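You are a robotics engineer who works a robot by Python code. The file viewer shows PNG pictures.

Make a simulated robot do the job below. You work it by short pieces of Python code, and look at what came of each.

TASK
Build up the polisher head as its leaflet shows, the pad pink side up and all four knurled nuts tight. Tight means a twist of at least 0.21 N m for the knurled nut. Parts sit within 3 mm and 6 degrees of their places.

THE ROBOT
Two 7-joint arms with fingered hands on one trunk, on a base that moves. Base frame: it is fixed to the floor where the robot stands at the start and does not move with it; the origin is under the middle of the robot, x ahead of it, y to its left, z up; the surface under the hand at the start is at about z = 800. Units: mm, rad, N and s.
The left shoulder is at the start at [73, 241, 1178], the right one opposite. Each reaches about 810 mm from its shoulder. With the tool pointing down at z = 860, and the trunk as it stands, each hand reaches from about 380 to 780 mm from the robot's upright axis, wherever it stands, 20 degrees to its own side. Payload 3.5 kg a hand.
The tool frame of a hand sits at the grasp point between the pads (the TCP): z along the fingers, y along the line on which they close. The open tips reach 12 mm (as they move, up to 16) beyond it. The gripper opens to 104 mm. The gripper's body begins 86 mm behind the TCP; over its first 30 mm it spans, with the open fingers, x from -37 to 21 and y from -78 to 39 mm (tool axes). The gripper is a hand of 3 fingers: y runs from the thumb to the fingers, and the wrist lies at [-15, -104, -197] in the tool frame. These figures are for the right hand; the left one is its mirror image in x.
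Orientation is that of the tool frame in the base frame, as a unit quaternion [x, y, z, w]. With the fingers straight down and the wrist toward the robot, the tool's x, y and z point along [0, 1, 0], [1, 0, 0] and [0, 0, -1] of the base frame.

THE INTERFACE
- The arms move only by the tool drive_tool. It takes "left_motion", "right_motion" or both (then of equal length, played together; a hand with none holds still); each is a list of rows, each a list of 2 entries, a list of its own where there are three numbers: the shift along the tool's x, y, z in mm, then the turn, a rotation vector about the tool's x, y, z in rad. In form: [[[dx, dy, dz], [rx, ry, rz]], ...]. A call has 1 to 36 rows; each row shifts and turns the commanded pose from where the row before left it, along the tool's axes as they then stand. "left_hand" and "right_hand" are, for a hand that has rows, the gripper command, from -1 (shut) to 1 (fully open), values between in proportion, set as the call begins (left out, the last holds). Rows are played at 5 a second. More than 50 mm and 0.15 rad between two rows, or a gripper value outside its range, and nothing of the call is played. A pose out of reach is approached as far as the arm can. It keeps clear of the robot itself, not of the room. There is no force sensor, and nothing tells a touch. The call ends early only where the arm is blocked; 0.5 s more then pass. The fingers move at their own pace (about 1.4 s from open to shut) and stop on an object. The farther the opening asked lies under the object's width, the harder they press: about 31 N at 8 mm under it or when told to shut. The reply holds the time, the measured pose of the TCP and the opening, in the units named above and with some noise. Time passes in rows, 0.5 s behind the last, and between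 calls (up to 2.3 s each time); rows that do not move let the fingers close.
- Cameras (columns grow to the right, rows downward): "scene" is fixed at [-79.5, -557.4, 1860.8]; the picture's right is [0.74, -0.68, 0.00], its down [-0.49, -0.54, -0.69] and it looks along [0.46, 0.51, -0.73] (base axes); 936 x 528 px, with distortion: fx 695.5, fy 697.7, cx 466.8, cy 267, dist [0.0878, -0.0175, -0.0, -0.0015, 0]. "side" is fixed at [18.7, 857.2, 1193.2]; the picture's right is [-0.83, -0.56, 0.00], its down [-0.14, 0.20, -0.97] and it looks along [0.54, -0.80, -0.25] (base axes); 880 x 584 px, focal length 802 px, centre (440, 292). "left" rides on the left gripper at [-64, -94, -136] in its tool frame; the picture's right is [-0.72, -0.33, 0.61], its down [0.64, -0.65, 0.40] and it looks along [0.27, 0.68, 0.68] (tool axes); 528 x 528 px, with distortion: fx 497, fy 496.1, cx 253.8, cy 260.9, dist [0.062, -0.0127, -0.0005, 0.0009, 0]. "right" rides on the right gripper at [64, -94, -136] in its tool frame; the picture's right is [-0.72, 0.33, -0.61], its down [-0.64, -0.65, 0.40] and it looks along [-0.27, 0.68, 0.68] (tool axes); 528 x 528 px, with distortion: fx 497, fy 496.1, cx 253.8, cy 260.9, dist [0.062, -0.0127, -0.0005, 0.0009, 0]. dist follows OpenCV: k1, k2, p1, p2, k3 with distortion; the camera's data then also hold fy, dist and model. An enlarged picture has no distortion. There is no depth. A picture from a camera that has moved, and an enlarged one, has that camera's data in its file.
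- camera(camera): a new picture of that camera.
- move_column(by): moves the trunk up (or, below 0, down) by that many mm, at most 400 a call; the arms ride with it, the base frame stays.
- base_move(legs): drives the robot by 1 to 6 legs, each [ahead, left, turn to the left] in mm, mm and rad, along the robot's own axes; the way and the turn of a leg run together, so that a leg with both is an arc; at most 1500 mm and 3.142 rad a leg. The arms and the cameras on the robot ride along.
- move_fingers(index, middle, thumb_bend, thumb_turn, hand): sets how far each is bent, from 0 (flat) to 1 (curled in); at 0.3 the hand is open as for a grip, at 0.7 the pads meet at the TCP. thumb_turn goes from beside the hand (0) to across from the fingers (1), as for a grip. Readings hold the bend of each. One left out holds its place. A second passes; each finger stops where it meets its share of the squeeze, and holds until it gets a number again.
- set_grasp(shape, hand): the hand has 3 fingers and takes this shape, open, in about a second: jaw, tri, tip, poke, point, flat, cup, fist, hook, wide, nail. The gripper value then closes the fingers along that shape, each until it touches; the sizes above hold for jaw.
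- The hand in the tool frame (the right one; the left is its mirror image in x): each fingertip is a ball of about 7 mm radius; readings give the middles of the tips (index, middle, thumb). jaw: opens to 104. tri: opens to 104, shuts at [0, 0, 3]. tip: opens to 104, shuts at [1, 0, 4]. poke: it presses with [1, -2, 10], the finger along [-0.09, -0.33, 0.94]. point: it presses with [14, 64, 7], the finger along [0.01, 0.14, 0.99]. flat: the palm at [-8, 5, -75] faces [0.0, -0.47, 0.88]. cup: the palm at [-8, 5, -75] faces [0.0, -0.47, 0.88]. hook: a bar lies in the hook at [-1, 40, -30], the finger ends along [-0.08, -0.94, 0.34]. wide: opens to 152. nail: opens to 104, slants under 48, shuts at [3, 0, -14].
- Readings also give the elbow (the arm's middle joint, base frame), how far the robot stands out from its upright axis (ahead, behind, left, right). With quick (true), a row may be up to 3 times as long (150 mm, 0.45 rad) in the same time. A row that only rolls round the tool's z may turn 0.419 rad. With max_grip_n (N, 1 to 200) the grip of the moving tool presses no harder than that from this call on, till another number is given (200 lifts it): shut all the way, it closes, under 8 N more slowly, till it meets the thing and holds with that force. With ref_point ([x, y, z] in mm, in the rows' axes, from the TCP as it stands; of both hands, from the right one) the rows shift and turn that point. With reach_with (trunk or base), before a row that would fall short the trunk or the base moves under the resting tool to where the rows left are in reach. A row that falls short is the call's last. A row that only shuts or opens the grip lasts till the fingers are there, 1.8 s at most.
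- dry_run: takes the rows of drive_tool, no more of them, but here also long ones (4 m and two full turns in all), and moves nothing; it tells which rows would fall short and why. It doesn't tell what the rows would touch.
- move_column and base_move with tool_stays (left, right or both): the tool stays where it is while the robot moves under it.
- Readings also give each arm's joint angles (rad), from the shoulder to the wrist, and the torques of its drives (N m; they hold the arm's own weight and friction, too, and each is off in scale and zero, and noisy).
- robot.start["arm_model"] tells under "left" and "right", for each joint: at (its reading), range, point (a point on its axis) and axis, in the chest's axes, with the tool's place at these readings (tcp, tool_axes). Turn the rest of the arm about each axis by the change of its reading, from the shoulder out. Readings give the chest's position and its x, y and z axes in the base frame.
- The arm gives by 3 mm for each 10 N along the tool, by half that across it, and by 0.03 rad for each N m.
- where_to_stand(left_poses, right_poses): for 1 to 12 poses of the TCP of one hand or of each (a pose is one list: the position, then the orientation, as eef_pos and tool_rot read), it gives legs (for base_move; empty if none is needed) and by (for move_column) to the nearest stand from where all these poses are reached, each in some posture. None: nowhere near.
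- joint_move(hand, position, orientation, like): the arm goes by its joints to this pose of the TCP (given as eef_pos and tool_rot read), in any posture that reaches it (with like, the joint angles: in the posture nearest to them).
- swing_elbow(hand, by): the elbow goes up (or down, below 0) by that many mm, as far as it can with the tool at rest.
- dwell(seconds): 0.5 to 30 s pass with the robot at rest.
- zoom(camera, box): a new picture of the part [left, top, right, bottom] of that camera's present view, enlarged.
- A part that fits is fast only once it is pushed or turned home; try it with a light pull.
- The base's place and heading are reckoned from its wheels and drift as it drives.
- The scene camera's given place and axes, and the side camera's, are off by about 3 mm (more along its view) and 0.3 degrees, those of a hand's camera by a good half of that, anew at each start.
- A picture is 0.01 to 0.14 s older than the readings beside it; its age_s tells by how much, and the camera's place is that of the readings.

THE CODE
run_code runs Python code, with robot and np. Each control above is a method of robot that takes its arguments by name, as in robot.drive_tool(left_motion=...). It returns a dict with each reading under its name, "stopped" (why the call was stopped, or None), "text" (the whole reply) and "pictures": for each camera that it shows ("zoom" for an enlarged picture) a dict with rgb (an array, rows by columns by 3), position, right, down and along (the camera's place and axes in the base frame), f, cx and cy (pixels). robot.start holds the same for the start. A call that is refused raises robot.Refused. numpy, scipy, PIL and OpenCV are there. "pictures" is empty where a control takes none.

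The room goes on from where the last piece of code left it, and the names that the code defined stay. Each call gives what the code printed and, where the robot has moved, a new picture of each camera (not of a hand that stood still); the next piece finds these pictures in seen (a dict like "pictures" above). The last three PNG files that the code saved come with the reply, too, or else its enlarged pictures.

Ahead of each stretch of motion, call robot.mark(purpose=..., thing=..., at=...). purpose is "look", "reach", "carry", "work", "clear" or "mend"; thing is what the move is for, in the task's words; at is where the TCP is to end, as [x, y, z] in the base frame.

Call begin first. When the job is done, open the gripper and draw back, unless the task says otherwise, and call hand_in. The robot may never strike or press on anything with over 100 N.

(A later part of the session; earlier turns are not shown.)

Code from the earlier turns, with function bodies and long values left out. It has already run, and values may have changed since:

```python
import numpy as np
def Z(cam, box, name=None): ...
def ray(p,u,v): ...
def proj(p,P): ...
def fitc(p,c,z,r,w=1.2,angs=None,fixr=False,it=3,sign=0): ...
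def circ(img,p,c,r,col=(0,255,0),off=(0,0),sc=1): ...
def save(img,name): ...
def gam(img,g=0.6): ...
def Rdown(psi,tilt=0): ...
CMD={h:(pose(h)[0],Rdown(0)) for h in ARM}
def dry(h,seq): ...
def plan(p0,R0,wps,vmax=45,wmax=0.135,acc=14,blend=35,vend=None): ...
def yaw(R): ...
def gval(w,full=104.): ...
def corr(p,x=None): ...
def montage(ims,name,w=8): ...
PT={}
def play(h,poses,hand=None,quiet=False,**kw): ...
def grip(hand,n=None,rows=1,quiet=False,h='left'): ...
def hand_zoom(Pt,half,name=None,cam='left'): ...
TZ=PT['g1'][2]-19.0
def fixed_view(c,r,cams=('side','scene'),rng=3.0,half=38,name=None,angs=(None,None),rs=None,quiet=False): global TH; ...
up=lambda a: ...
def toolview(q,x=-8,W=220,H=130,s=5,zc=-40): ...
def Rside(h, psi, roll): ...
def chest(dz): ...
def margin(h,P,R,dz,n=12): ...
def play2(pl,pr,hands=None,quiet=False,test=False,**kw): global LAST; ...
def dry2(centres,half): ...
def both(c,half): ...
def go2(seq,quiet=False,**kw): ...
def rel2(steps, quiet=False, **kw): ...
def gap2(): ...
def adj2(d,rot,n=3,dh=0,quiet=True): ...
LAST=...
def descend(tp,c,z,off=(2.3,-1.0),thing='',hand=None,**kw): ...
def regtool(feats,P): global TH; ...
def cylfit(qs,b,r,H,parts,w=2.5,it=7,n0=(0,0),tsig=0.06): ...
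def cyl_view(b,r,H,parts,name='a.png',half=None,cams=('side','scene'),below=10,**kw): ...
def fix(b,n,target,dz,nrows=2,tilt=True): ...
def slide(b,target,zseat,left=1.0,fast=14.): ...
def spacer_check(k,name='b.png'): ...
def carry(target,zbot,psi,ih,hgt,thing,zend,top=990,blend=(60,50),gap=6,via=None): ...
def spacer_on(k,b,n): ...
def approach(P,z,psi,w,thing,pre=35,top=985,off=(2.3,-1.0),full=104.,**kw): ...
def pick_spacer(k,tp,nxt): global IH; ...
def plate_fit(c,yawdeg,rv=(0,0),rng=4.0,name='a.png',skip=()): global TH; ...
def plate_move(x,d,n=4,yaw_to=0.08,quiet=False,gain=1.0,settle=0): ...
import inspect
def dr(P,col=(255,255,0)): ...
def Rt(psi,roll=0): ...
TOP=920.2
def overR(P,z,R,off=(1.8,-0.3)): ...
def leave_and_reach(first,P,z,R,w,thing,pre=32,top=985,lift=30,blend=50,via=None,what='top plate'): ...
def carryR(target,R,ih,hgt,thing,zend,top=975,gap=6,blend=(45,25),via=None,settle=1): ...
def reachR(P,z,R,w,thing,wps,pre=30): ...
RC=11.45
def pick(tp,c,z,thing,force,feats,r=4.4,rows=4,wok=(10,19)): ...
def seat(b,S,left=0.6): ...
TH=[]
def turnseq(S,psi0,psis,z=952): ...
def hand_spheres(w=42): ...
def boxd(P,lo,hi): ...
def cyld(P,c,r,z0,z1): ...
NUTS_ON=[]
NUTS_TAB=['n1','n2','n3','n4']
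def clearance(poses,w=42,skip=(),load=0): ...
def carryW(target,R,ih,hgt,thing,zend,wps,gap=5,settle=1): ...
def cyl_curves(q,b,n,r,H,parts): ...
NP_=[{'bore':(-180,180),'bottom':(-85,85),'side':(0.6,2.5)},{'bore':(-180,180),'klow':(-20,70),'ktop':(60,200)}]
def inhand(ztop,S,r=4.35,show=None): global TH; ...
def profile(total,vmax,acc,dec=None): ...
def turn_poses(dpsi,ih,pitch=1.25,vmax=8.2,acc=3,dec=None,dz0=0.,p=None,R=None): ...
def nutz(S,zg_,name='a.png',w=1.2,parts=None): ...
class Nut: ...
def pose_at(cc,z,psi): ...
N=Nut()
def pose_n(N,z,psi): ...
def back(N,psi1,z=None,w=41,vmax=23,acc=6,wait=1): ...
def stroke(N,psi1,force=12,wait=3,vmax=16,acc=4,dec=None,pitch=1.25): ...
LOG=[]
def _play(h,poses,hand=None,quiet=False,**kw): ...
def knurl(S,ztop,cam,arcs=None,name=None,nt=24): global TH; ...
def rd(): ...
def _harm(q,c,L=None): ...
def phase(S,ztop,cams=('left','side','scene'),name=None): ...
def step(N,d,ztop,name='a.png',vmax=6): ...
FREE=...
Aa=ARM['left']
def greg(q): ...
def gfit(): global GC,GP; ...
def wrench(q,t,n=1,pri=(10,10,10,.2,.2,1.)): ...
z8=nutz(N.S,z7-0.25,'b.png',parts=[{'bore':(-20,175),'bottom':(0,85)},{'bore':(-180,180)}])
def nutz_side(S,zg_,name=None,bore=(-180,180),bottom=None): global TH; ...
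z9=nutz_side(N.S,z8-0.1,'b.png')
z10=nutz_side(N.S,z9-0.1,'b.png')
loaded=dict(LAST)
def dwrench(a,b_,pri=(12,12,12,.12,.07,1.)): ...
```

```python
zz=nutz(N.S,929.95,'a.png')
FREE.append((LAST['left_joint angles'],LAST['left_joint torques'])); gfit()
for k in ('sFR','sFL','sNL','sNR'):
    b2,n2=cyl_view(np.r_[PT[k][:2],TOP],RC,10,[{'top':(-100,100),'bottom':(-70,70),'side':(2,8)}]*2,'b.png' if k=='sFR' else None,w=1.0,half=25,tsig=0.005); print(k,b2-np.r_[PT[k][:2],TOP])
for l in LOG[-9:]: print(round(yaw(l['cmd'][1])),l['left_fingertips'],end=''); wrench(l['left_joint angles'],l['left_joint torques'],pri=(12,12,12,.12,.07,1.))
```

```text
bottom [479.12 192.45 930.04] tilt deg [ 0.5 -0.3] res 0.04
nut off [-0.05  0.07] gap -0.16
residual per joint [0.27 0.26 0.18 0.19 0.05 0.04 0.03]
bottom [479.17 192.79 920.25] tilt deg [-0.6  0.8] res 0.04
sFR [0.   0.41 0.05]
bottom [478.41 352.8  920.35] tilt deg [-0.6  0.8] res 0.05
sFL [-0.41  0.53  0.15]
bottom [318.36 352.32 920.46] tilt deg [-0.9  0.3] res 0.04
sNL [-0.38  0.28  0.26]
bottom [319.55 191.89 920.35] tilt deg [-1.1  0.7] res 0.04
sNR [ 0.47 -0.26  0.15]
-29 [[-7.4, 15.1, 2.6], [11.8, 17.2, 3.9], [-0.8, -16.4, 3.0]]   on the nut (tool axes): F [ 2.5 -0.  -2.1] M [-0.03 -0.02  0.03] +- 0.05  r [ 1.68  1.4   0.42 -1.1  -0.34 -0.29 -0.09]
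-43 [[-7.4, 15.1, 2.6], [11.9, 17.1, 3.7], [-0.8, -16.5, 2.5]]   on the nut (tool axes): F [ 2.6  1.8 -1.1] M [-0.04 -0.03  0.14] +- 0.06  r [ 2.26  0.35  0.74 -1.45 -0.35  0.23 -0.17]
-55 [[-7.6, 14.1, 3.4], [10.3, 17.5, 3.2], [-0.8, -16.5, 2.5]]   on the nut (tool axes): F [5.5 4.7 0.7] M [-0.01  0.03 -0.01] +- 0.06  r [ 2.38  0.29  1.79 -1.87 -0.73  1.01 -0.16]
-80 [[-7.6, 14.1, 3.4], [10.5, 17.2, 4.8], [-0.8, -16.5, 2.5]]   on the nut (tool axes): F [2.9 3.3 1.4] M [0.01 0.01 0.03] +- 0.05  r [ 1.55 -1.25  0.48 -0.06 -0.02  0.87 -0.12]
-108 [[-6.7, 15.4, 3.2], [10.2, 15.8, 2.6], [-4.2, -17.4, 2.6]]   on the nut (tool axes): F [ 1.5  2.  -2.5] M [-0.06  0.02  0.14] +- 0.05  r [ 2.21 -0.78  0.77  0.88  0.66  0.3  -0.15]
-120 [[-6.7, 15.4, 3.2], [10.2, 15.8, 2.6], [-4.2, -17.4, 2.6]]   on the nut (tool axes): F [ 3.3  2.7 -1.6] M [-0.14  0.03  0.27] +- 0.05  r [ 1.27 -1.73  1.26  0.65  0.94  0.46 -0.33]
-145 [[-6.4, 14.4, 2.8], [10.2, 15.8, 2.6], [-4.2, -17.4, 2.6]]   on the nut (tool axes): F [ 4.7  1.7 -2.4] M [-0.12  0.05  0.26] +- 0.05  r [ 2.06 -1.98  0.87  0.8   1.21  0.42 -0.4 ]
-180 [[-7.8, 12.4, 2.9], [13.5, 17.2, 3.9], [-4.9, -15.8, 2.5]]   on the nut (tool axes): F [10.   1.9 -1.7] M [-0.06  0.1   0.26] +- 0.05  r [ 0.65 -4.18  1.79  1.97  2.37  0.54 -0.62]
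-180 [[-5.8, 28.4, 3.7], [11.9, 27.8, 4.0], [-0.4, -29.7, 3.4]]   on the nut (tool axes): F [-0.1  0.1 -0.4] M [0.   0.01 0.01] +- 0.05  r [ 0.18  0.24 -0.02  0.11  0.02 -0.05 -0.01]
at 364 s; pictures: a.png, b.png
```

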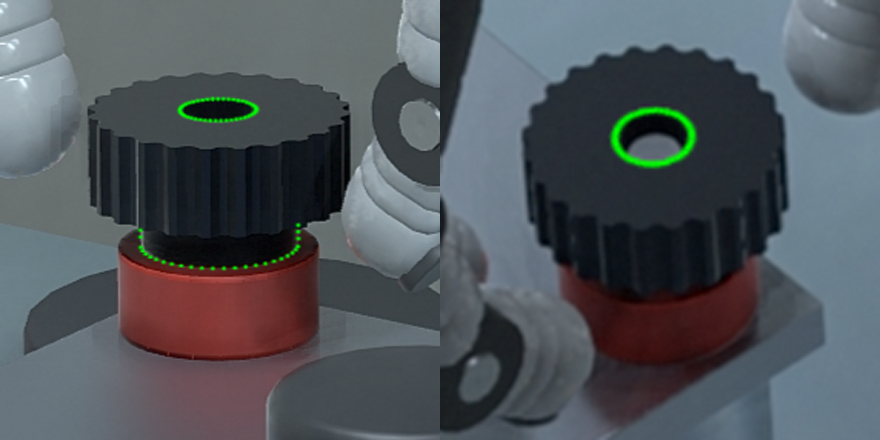

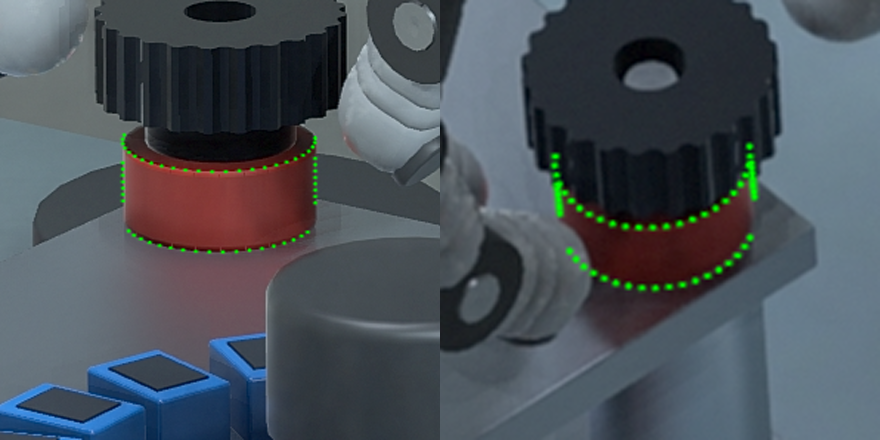

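```python
import os,glob
from PIL import Image
print(os.getcwd()); fs=sorted(glob.glob('*.png'),key=os.path.getmtime); print(len(fs),fs[-70:])
im=Image.open([f for f in fs if 'zoom' in f][-1]); print(im.info); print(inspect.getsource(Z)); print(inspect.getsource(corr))
```

```text
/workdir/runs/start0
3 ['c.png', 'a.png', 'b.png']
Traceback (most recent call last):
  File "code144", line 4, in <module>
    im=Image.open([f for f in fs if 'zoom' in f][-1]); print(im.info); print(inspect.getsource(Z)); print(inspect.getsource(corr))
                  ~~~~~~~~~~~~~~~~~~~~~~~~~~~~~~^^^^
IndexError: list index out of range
at 364 s; pictures: none, as the robot has not moved
```

```python
N.err={-180:(-1.0,0.0,0.6),-90:(-1.2,0.0,0.6),0:(-1.4,-0.8,0.8),70:(-2.0,-1.3,1.2)}
back(N,25,z=944.0)
FREE.append((LAST['left_joint angles'],LAST['left_joint torques'])); gfit(); base_=dict(LAST)
print(phase(N.S,946.04,name='a.png')); zz=nutz(N.S,930.04,'b.png'); nutz_side(N.S,zz)
```

```text
left t 367.9 pos [480.6 191.3 943.5] err [-0.94 -0.42  0.44] yaw 25.1 roterr(mrad) [-1.1 -1.7  1.2] w 43.0 stopped None
   q [1.328, 0.702, -1.7, 1.946, 0.583, -1.501, 1.829] tq [11.91, 0.33, 2.86, 0.77, -0.65, -0.05, 0.08] tips [[-5.8, 28.4, 3.7], [11.5, 28.3, 4.1], [0.0, -30.3, 2.5]] chest [25.2, 0.1, 1290.2]
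residual per joint [0.26 0.25 0.18 0.19 0.05 0.05 0.03]
{'ih': [0.4, -1.9, -4.0], 'left': (6.6, 0.199), 'side': (6.7, 0.147), 'scene': (5.1, 0.031)}
bottom [479.19 192.46 930.05] tilt deg [ 0.3 -0.3] res 0.04
nut off [0.02 0.09] gap -0.15
gap -0.173 res 0.07
at 368 s; pictures: scene, left, side, a.png, b.png
```

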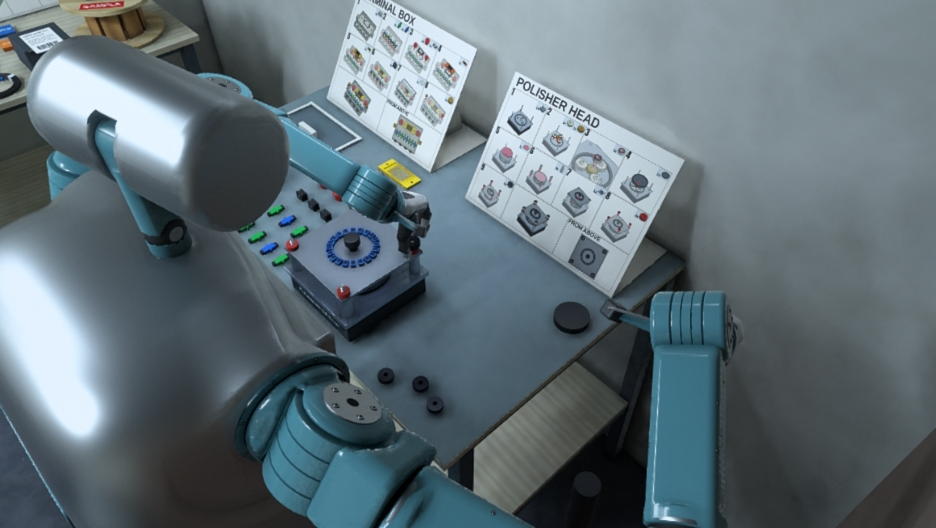

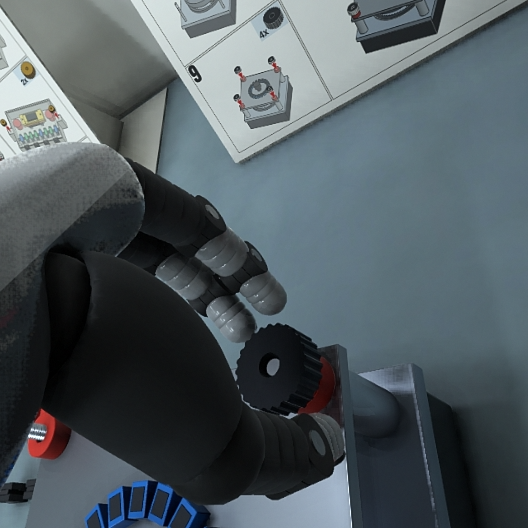

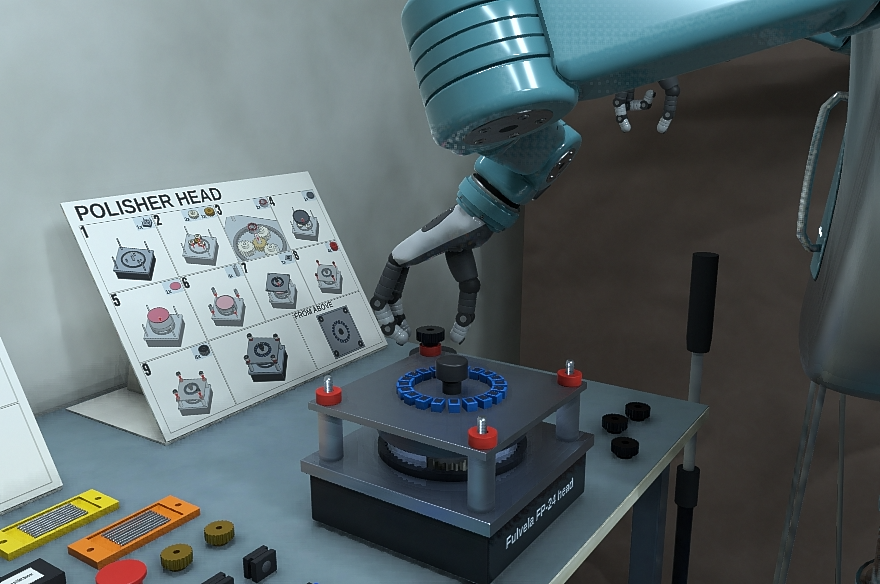

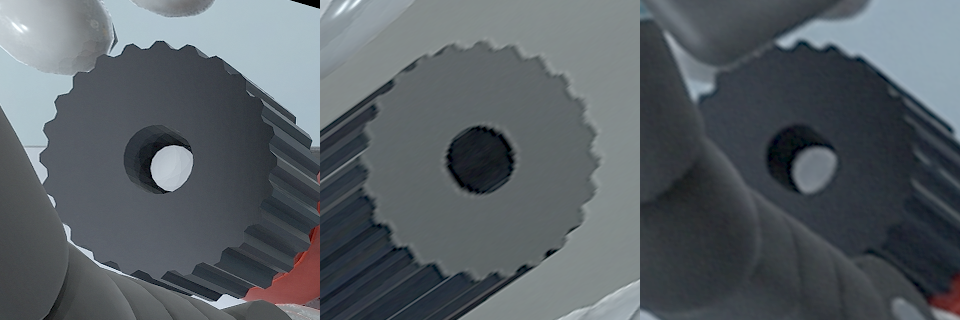

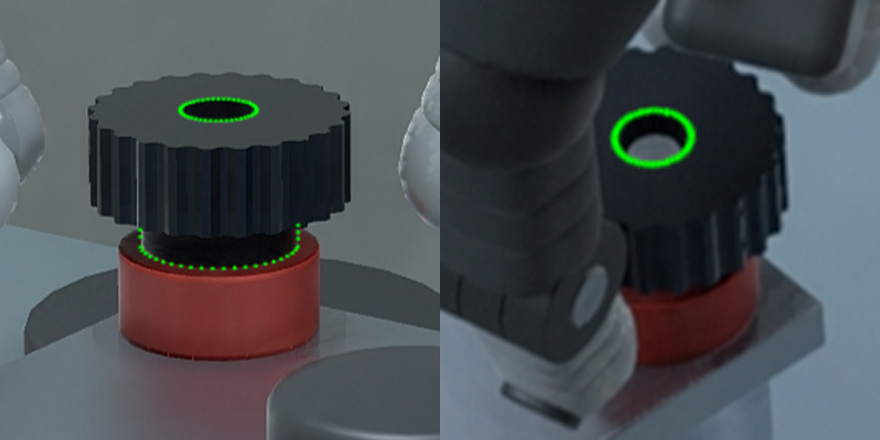

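```python
N.err={25:(-1.0,-0.5,0.6),-60:(-1.0,-0.3,0.6),-120:(-1.0,-0.3,0.6)}
KEEP=[]
def probe(N,zt,name='a.png'):
    o=phase(N.S,zt,name=name); print(o); w=wrench(LAST['left_joint angles'],LAST['left_joint torques'],pri=(12,12,12,.12,.07,1.))
    KEEP.append(dict(psi=N.psi,side=hand_zoom(np.r_[N.S[:2],938],22,'b.png','side'),left=hand_zoom(np.r_[N.S[:2],942],34,'c.png','left'),r=LOG[-1],ph=o)); return o
stroke(N,12,force=200,wait=6,vmax=4,acc=2,pitch=0.5); probe(N,946.0); nutz_side(N.S,930.0)
```

```text
left t 371.3 pos [479.6 190.7 944.9] err [-0.94 -0.39  1.52] yaw 12.3 roterr(mrad) [ 4.4 -1.   5.9] w 18.1 stopped None
   q [1.342, 0.771, -1.723, 1.984, 0.555, -1.337, 1.646] tq [11.54, 0.8, 2.81, 0.87, -0.45, 0.21, -0.08] tips [[-4.3, 16.3, 3.3], [11.7, 14.4, 2.8], [-5.1, -17.6, 2.3]] chest [25.1, 0.4, 1290.2]
{'ih': [1.1, -1.0, -2.6], 'left': (7.7, 0.068), 'side': (6.8, 0.1), 'scene': (6.7, 0.043)}
   on the nut (tool axes): F [ 0.4 -0.7  0.1] M [ 0.1  -0.02  0.2 ] +- 0.05  r [-0.05  0.28 -0.27  0.05  0.24  0.09 -0.18]
gap -0.34 res 0.11
at 371 s; pictures: scene, left, side, a.png, b.png, c.png
```

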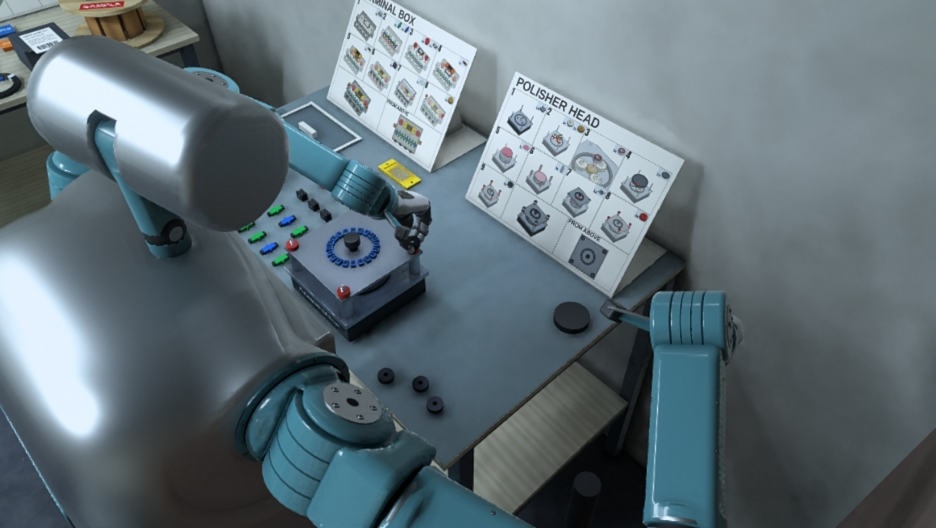

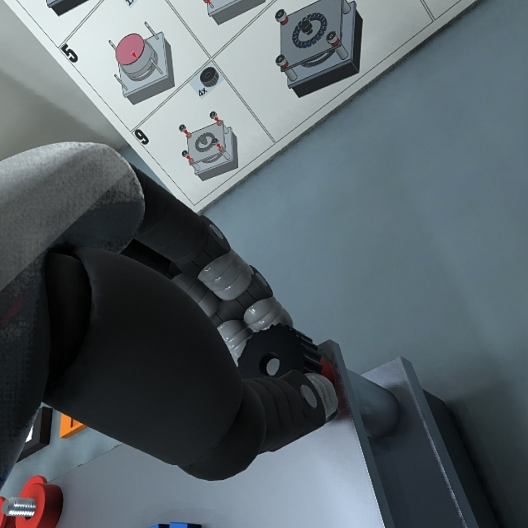

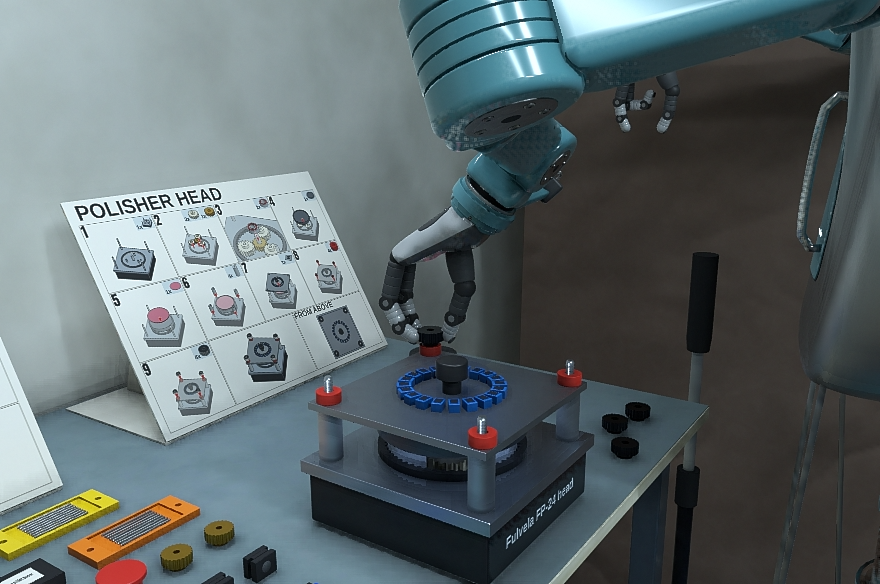

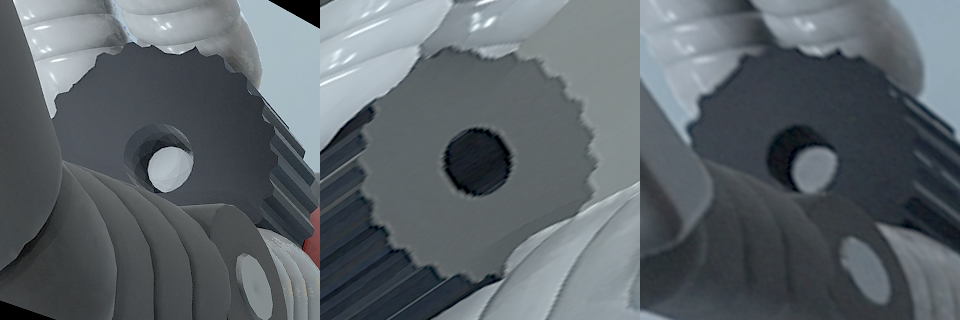

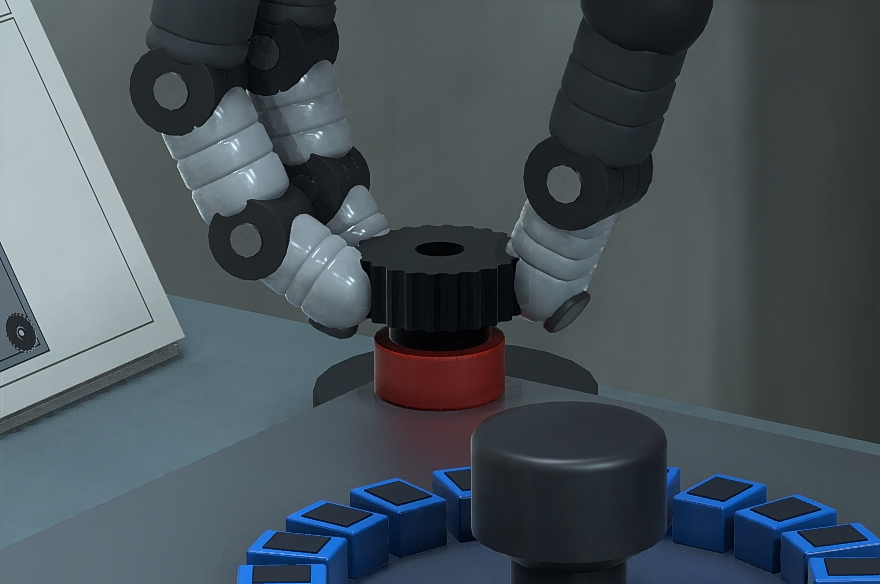

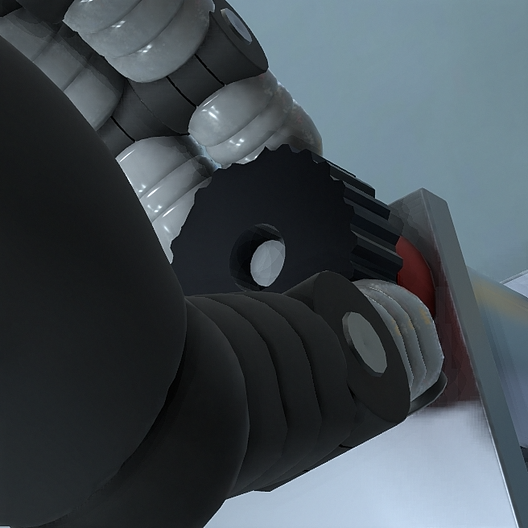

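```python
stroke(N,0,force=200,wait=0,vmax=4,acc=2,pitch=0.5); probe(N,945.9); nutz_side(N.S,929.9); dwrench(LAST,base_); print(LAST['left_bend'])
```

```text
left t 372.6 pos [478.6 189.9 943.7] err [-1.56 -1.12  0.33] yaw 0.5 roterr(mrad) [2.8 0.  8.5] w 17.3 stopped None
   q [1.377, 0.833, -1.765, 1.997, 0.569, -1.152, 1.47] tq [11.84, 1.87, 2.82, 0.46, -0.9, -0.36, -0.3] tips [[-9.0, 12.7, 2.0], [12.4, 16.2, 4.0], [-5.2, -15.0, 2.7]] chest [25.2, -0.4, 1290.4]
{'ih': [2.4, -0.9, -2.7], 'left': (6.7, 0.071), 'side': (5.6, 0.08), 'scene': (6.4, 0.064)}
   on the nut (tool axes): F [ 3.6 -0.9 -1.7] M [-0.04  0.01  0.33] +- 0.05  r [ 0.46  1.35 -0.32 -0.31 -0.26 -0.58 -0.4 ]
gap -0.327 res 0.07
  diff r [ 0.44  1.43 -0.17 -0.28 -0.3  -0.51 -0.38] F [ 3.3 -0.7 -1.8] M [-0.04  0.    0.33] +- 0.06 fit res [ 0.11 -0.11  0.06 -0.14  0.02  0.   -0.01]
[0.68, 0.64, 0.62, 0.99]
at 373 s; pictures: scene, left, side, a.png, b.png, c.png
```

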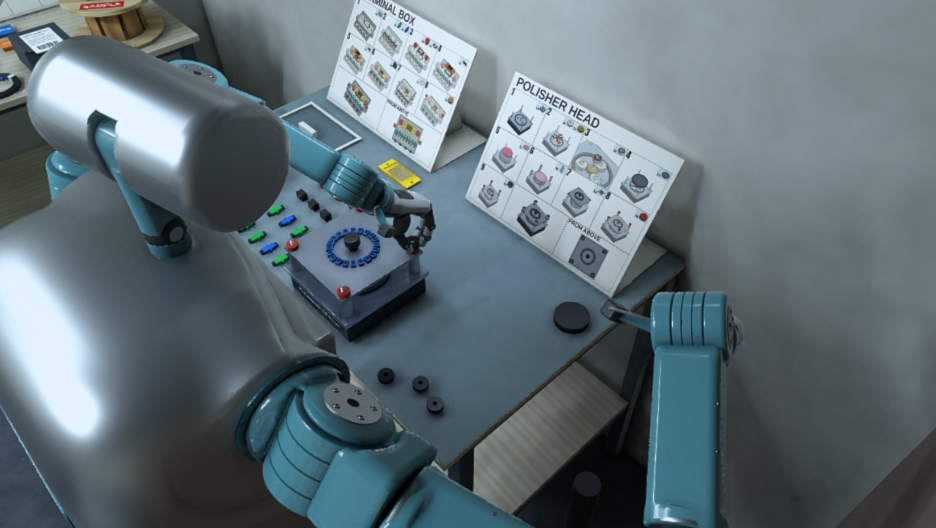

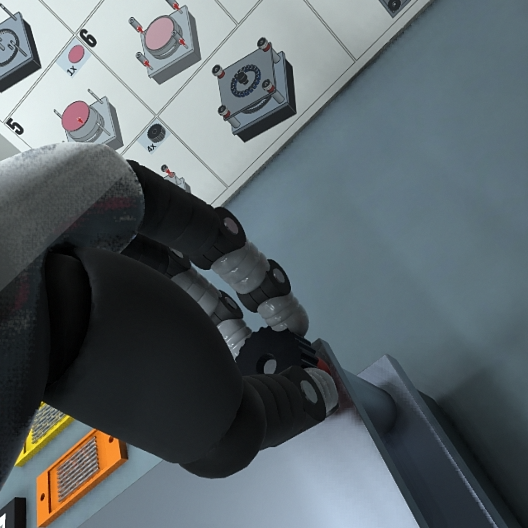

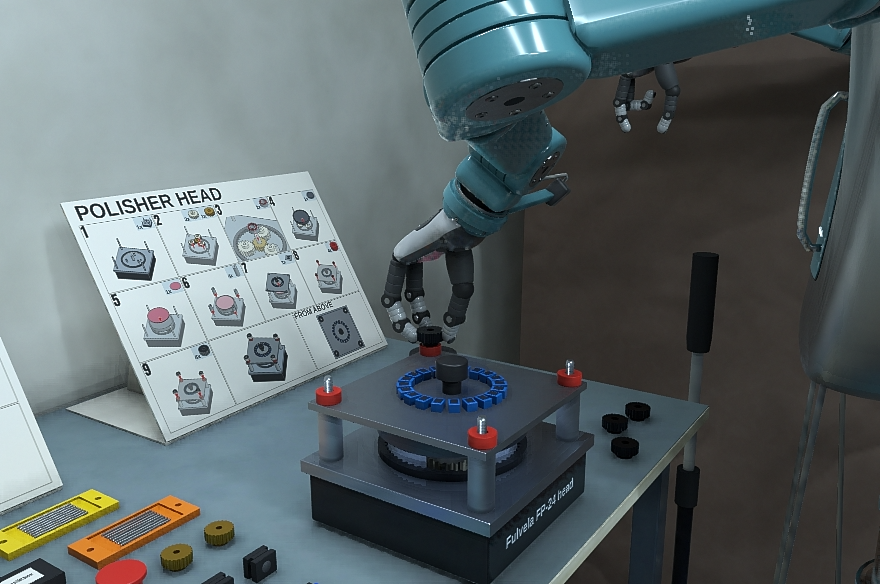

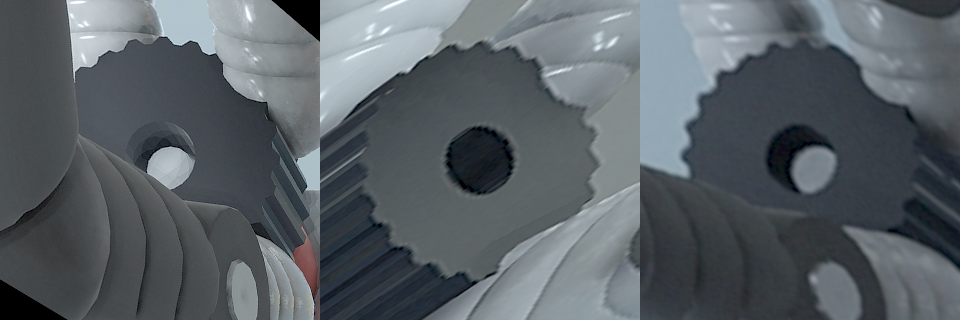

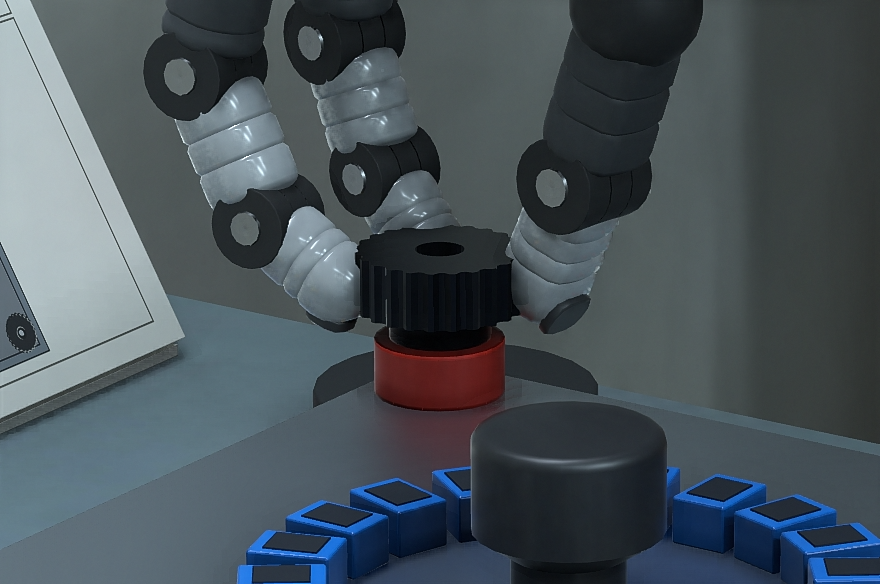

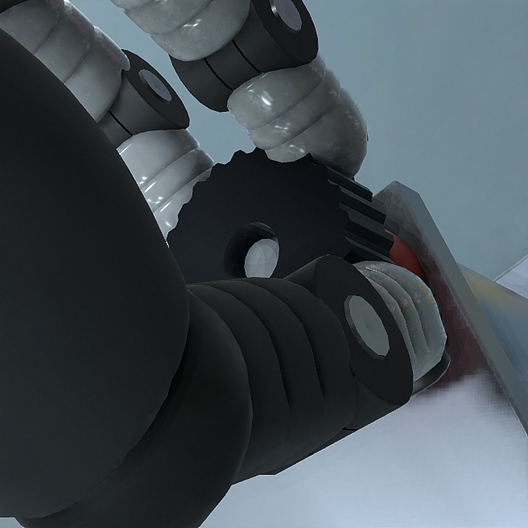

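```python
def twist(N,d,push=(0,0),vmax=4,acc=2,wait=0,force=200):
    A=profile(-d,vmax,acc); P=[CMD['left']]*wait; o0=getattr(N,'push',np.zeros(2))
    for k,x in enumerate(A):
        p,R=pose_n(N,N.z+0.5*x/360,N.psi+x); t=min(1,(k+1)/3); o=o0*(1-t)+np.array(push)*t; P.append((p+R@np.r_[o,0],R))
    robot.mark(purpose='work',thing='knurled nut',at=P[-1][0].tolist()); play('left',P,hand=-1,max_grip_n=force)
    N.push=np.array(push,float); N.z-=0.5*d/360; N.psi-=d; N.turned+=d
twist(N,12,push=(0,3.5)); probe(N,945.87); nutz_side(N.S,929.9); dwrench(LAST,base_); print(LAST['left_bend'])
```

```text
left t 373.8 pos [476.9 181.7 942.6] err [-6.31 -8.6  -0.75] yaw -12.2 roterr(mrad) [-5.9 -2.2 -3.1] w 16.6 stopped None
   q [1.393, 0.871, -1.787, 1.983, 0.607, -0.967, 1.262] tq [15.19, 6.56, 3.51, -3.76, -2.91, -1.96, -0.57] tips [[-5.8, 4.8, 0.0], [9.8, 18.4, 4.3], [-1.1, -14.7, 0.7]] chest [24.2, -1.9, 1292.0]
{'ih': [7.5, 0.9, -2.7], 'left': (4.4, 0.073), 'side': (6.0, 0.087), 'scene': (6.9, 0.025)}
   on the nut (tool axes): F [13.2  4.9 -1.7] M [-0.24  0.06  0.28] +- 0.05  r [ 3.94  6.04  0.31 -4.51 -2.36 -2.3  -0.66]
gap -0.329 res 0.1
  diff r [ 3.91  6.12  0.46 -4.48 -2.4  -2.23 -0.65] F [12.9  4.3 -2.4] M [-0.13  0.02  0.32] +- 0.07 fit res [-0.38 -0.16  0.58 -0.79  0.36  0.03 -0.04]
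[0.72, 0.62, 0.62, 1.0]
at 374 s; pictures: scene, left, side, a.png, b.png, c.png
```

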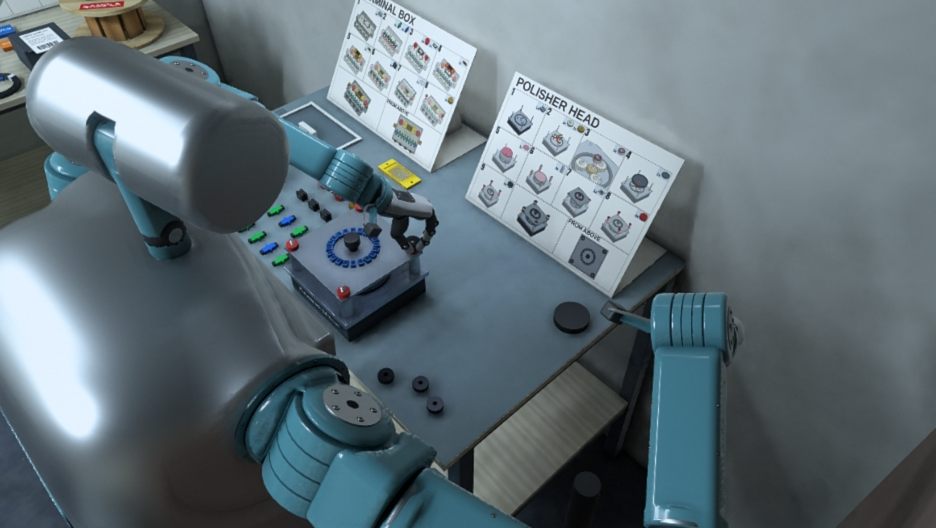

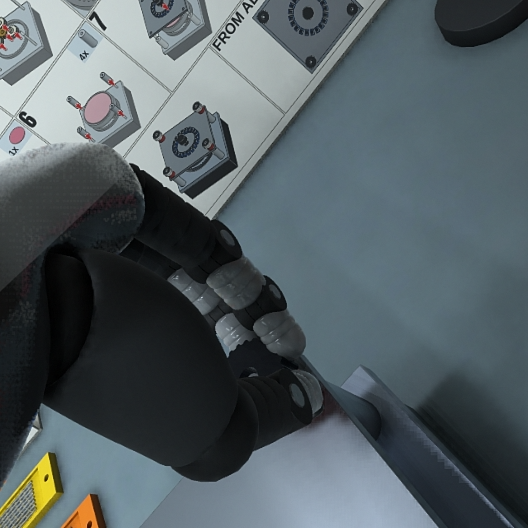

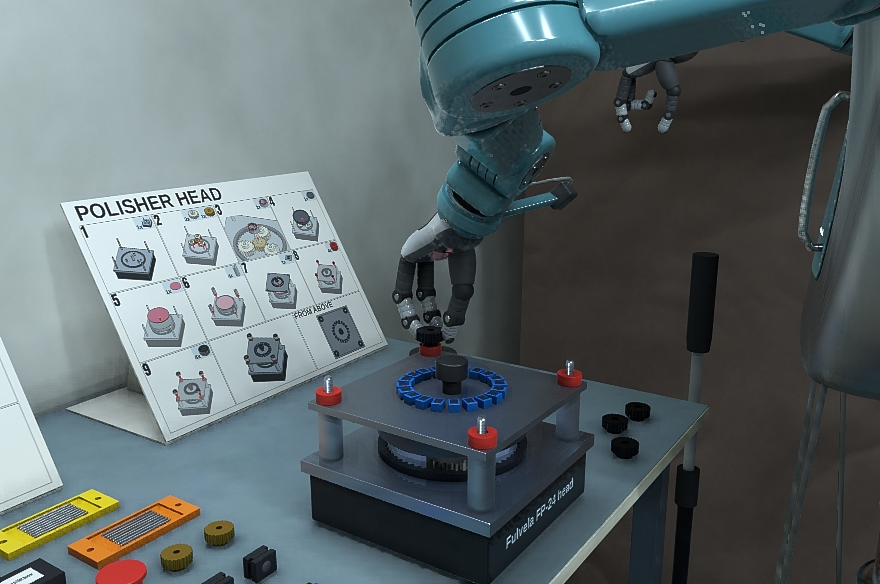

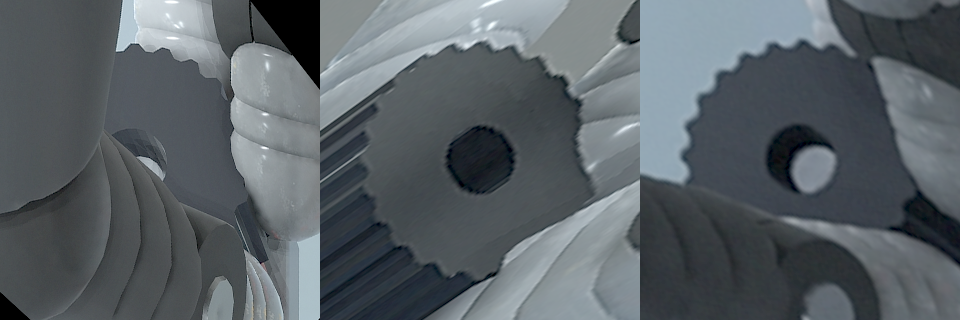

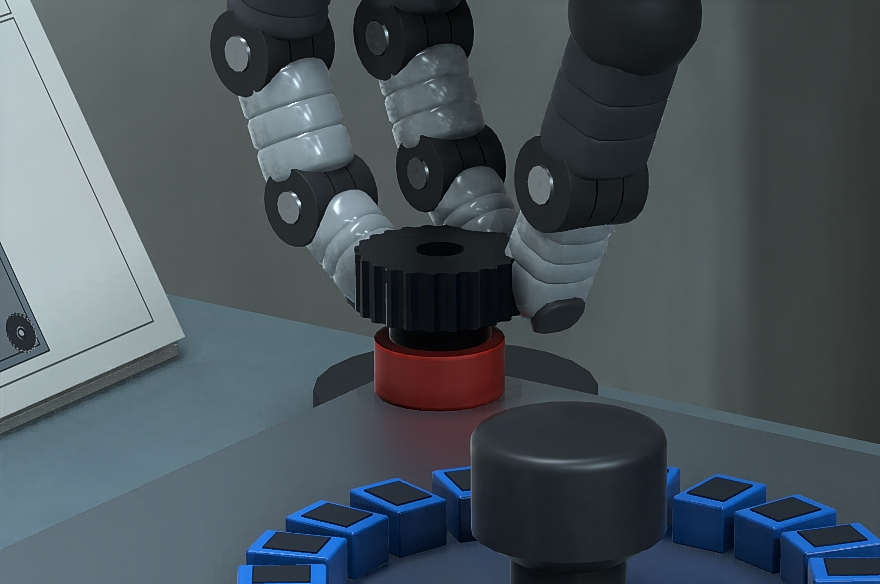

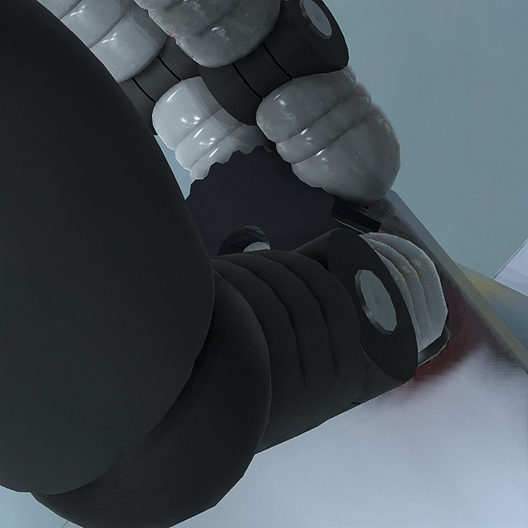

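```python
def letgo(N,w=44,up=(1,5,11,12,8)):
    p,R=CMD['left']; p1,_=pose_n(N,N.z,N.psi); P=[(p+(p1-p)*.7,R),(p1,R)]; z=0
    for u in up: z+=u; P.append((p1+[0,0,z],R))
    robot.mark(purpose='clear',thing='knurled nut',at=P[-1][0].tolist()); play('left',P,hand=gval(w)); assert LAST['stopped'] is None
    FREE.append((LAST['left_joint angles'],LAST['left_joint torques']))
letgo(N); NUTS_ON.append('sFR')
print(phase(N.S,946.04,cams=('side','scene'),name='c.png')); nutz_side(N.S,930.04)
zn=TZ+13.3; R=Rdown(-5); q=overR(PT['n2'],zn,R); p,R0=CMD['left']
wps=[((p[0]-40,p[1]-50,985),R0,30),((q[0]+25,q[1]+5,915),R,40),((q[0],q[1],870),R,20),(q+[0,0,28],R)]
P=plan(p,R0,wps,vend=7); cl=clearance([CMD['left']]+P+[(q,R)],skip=('n2',)); print(len(P),cl); t=dry('left',P+[(q,R)])['text']; print(t[:200])
assert cl[0][1][0]>10 and 'short' not in t
robot.mark(purpose='reach',thing='knurled nut',at=q.tolist()); play('left',P,hand=gval(42))
tp=regtool({'n2':(PT['n2'],4.3,1),'n3':(PT['n3'],4.3,1)},PT['n2']); print(tp,tp-CMD['left'][0]); montage(TH,'a.png',4)
```

```text
left t 375.6 pos [477.4 191.5 980.7] err [-2.39  0.47  0.35] yaw -11.9 roterr(mrad) [ 3.8 -4.7  1.2] w 44.9 stopped None
   q [1.501, 0.918, -1.789, 2.051, 0.709, -1.011, 1.218] tq [11.67, 0.7, 3.33, 0.59, -0.38, 0.4, 0.04] tips [[-6.1, 29.0, 3.7], [10.8, 28.9, 4.0], [-0.1, -30.3, 3.1]] chest [25.3, -0.7, 1288.7]
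{'side': (6.6, 0.148), 'scene': (7.7, 0.061)}
gap -0.183 res 0.08
11 [('n3', (20.6, [306.0, 68.0, 812.0])), ('sFR', (22.9, [472.0, 181.0, 981.0])), ('top', (48.1, [480.0, 191.0, 980.0])), ('ring', (53.1, [480.0, 191.0, 980.0]))]
every row is in reach
left fingertips at the last pose, as now bent (base frame): [[333.0, 59.0, 808.0], [334.0, 76.0, 808.0], [275.0, 70.0, 809.0]]
left t 378.1 pos [305.2  67.7 842.1] err [-0.93 -0.08  1.6 ] yaw -5.3 roterr(mrad) [ 4.2 -1.6 -4.7] w 42.7 stopped None
   q [1.028, 0.463, -1.998, 2.131, 0.086, -1.539, 1.88] tq [8.19, 0.45, 1.72, 2.44, -0.75, 0.04, 0.12] tips [[-5.5, 28.2, 3.5], [10.6, 28.3, 3.6], [-0.2, -29.0, 3.0]] chest [24.7, 0.3, 1291.4]
register [0.31 0.37 0.12] [('n2', 0.03, 0.07), ('n3', 0.07, 0.07)]
[305.12  68.42 841.61] [-1.02  0.64  1.11]
at 378 s; pictures: scene, left, side, c.png, a.png
```

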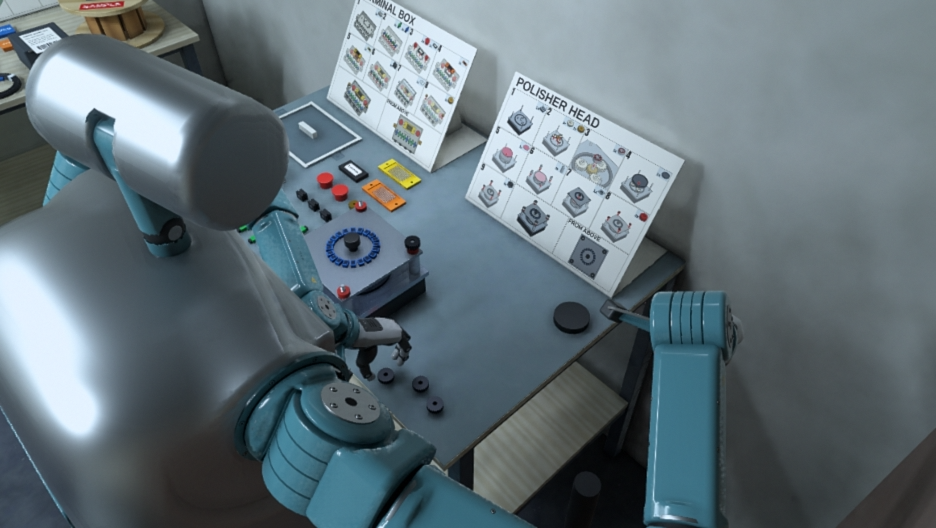

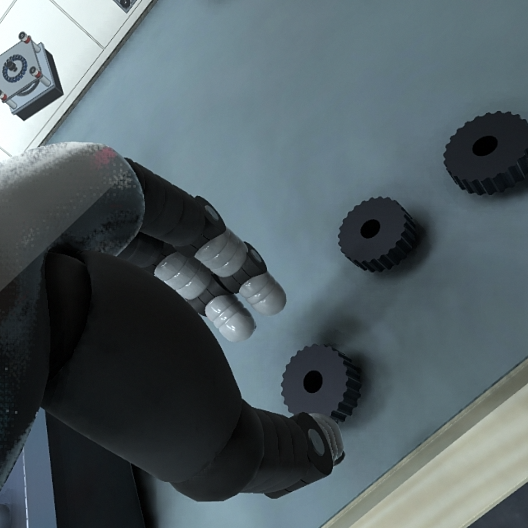

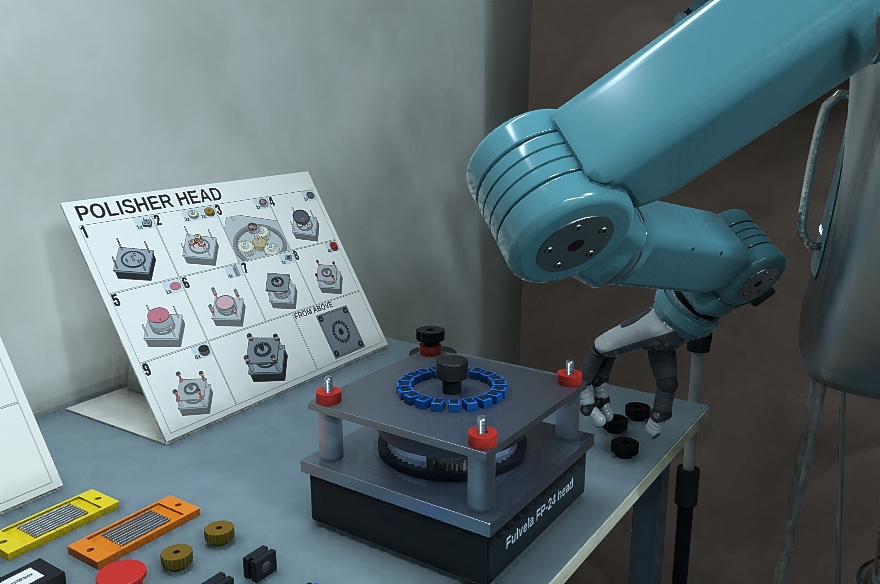

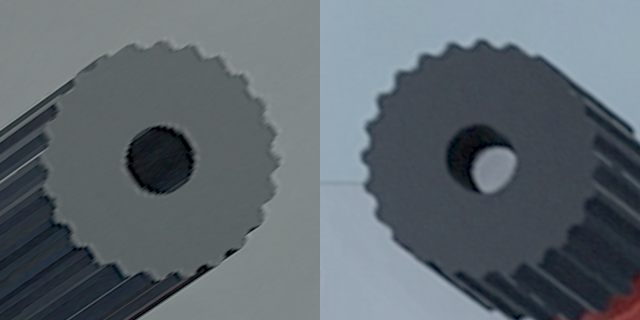

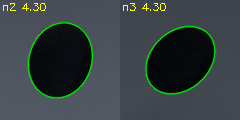

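```python
IH=pick(tp,PT['n2'],TZ+13.8,'knurled nut',10,{'n3':(PT['n3'],4.3,1)},r=4.3,wok=(16,28)); NUTS_TAB.remove('n2')
p,R0=CMD['left']
ct=carryW(PT['sFL'],Rdown(8),IH,16,'knurled nut',945,[((p[0],p[1],865),R0,30),((405,125,985),Rdown(-3),45),((465,310,985),Rdown(6),25)])
c,e=fixed_view(ct,4.35,rng=4,half=25,name='b.png')
b,n=cyl_view(c-[0,0,16],9.0,16,NP_,'a.png',w=1.0,half=24); print(b-PT['sFL'], b+n*16-c)
```

```text
descend by [  1.02  -0.64 -28.61]
left t 381.0 pos [305.2  67.  811.4] err [-0.93 -0.78 -1.6 ] yaw -5.3 roterr(mrad) [ 4.2 -1.6 -4.7] w 19.4 stopped None
   q [0.991, 0.44, -2.026, 2.035, 0.044, -1.475, 1.906] tq [8.01, -0.39, 1.59, 1.97, -0.32, -0.1, 0.01] tips [[-6.2, 14.5, 4.4], [10.9, 15.7, 4.2], [0.0, -18.8, 3.2]] chest [24.7, -0.5, 1292.3]
register [-0.15 -0.07 -0.15] [('n3', 0.02, 0.08)]
held [305.9   70.54 815.26] 4.34 0.03 tool [305.8   67.17 812.42] err [-0.33 -0.6  -0.57] inhand [ 3.37 -0.19 -2.82]
16 [('sFL', (3.8, [479.0, 349.0, 962.0])), ('n3', (21.8, [306.0, 68.0, 813.0])), ('top', (27.0, [479.0, 349.0, 962.0])), ('knob', (27.8, [449.0, 260.0, 985.0]))]
left t 384.5 pos [478.7 349.3 960.6] err [-0.78  0.34 -0.93] yaw 7.9 roterr(mrad) [ 3.2 -5.4 -2.4] w 18.2 stopped None
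   q [1.401, 1.222, -1.749, 1.967, 0.675, -0.927, 1.25] tq [9.47, 1.13, 3.6, 0.52, -0.56, 0.38, 0.12] tips [[-6.1, 14.4, 4.0], [10.9, 15.7, 4.2], [0.0, -18.8, 3.2]] chest [24.1, 0.4, 1291.9]
part [477.1  352.52 963.59] res [0.16 0.16]
bottom [477.27 351.32 947.62] tilt deg [-1.   4.4] res 0.05
[-1.55 -0.96  4.26] [-0.11  0.01 -0.02]
at 385 s; pictures: scene, left, side, c.png, b.png, a.png
```

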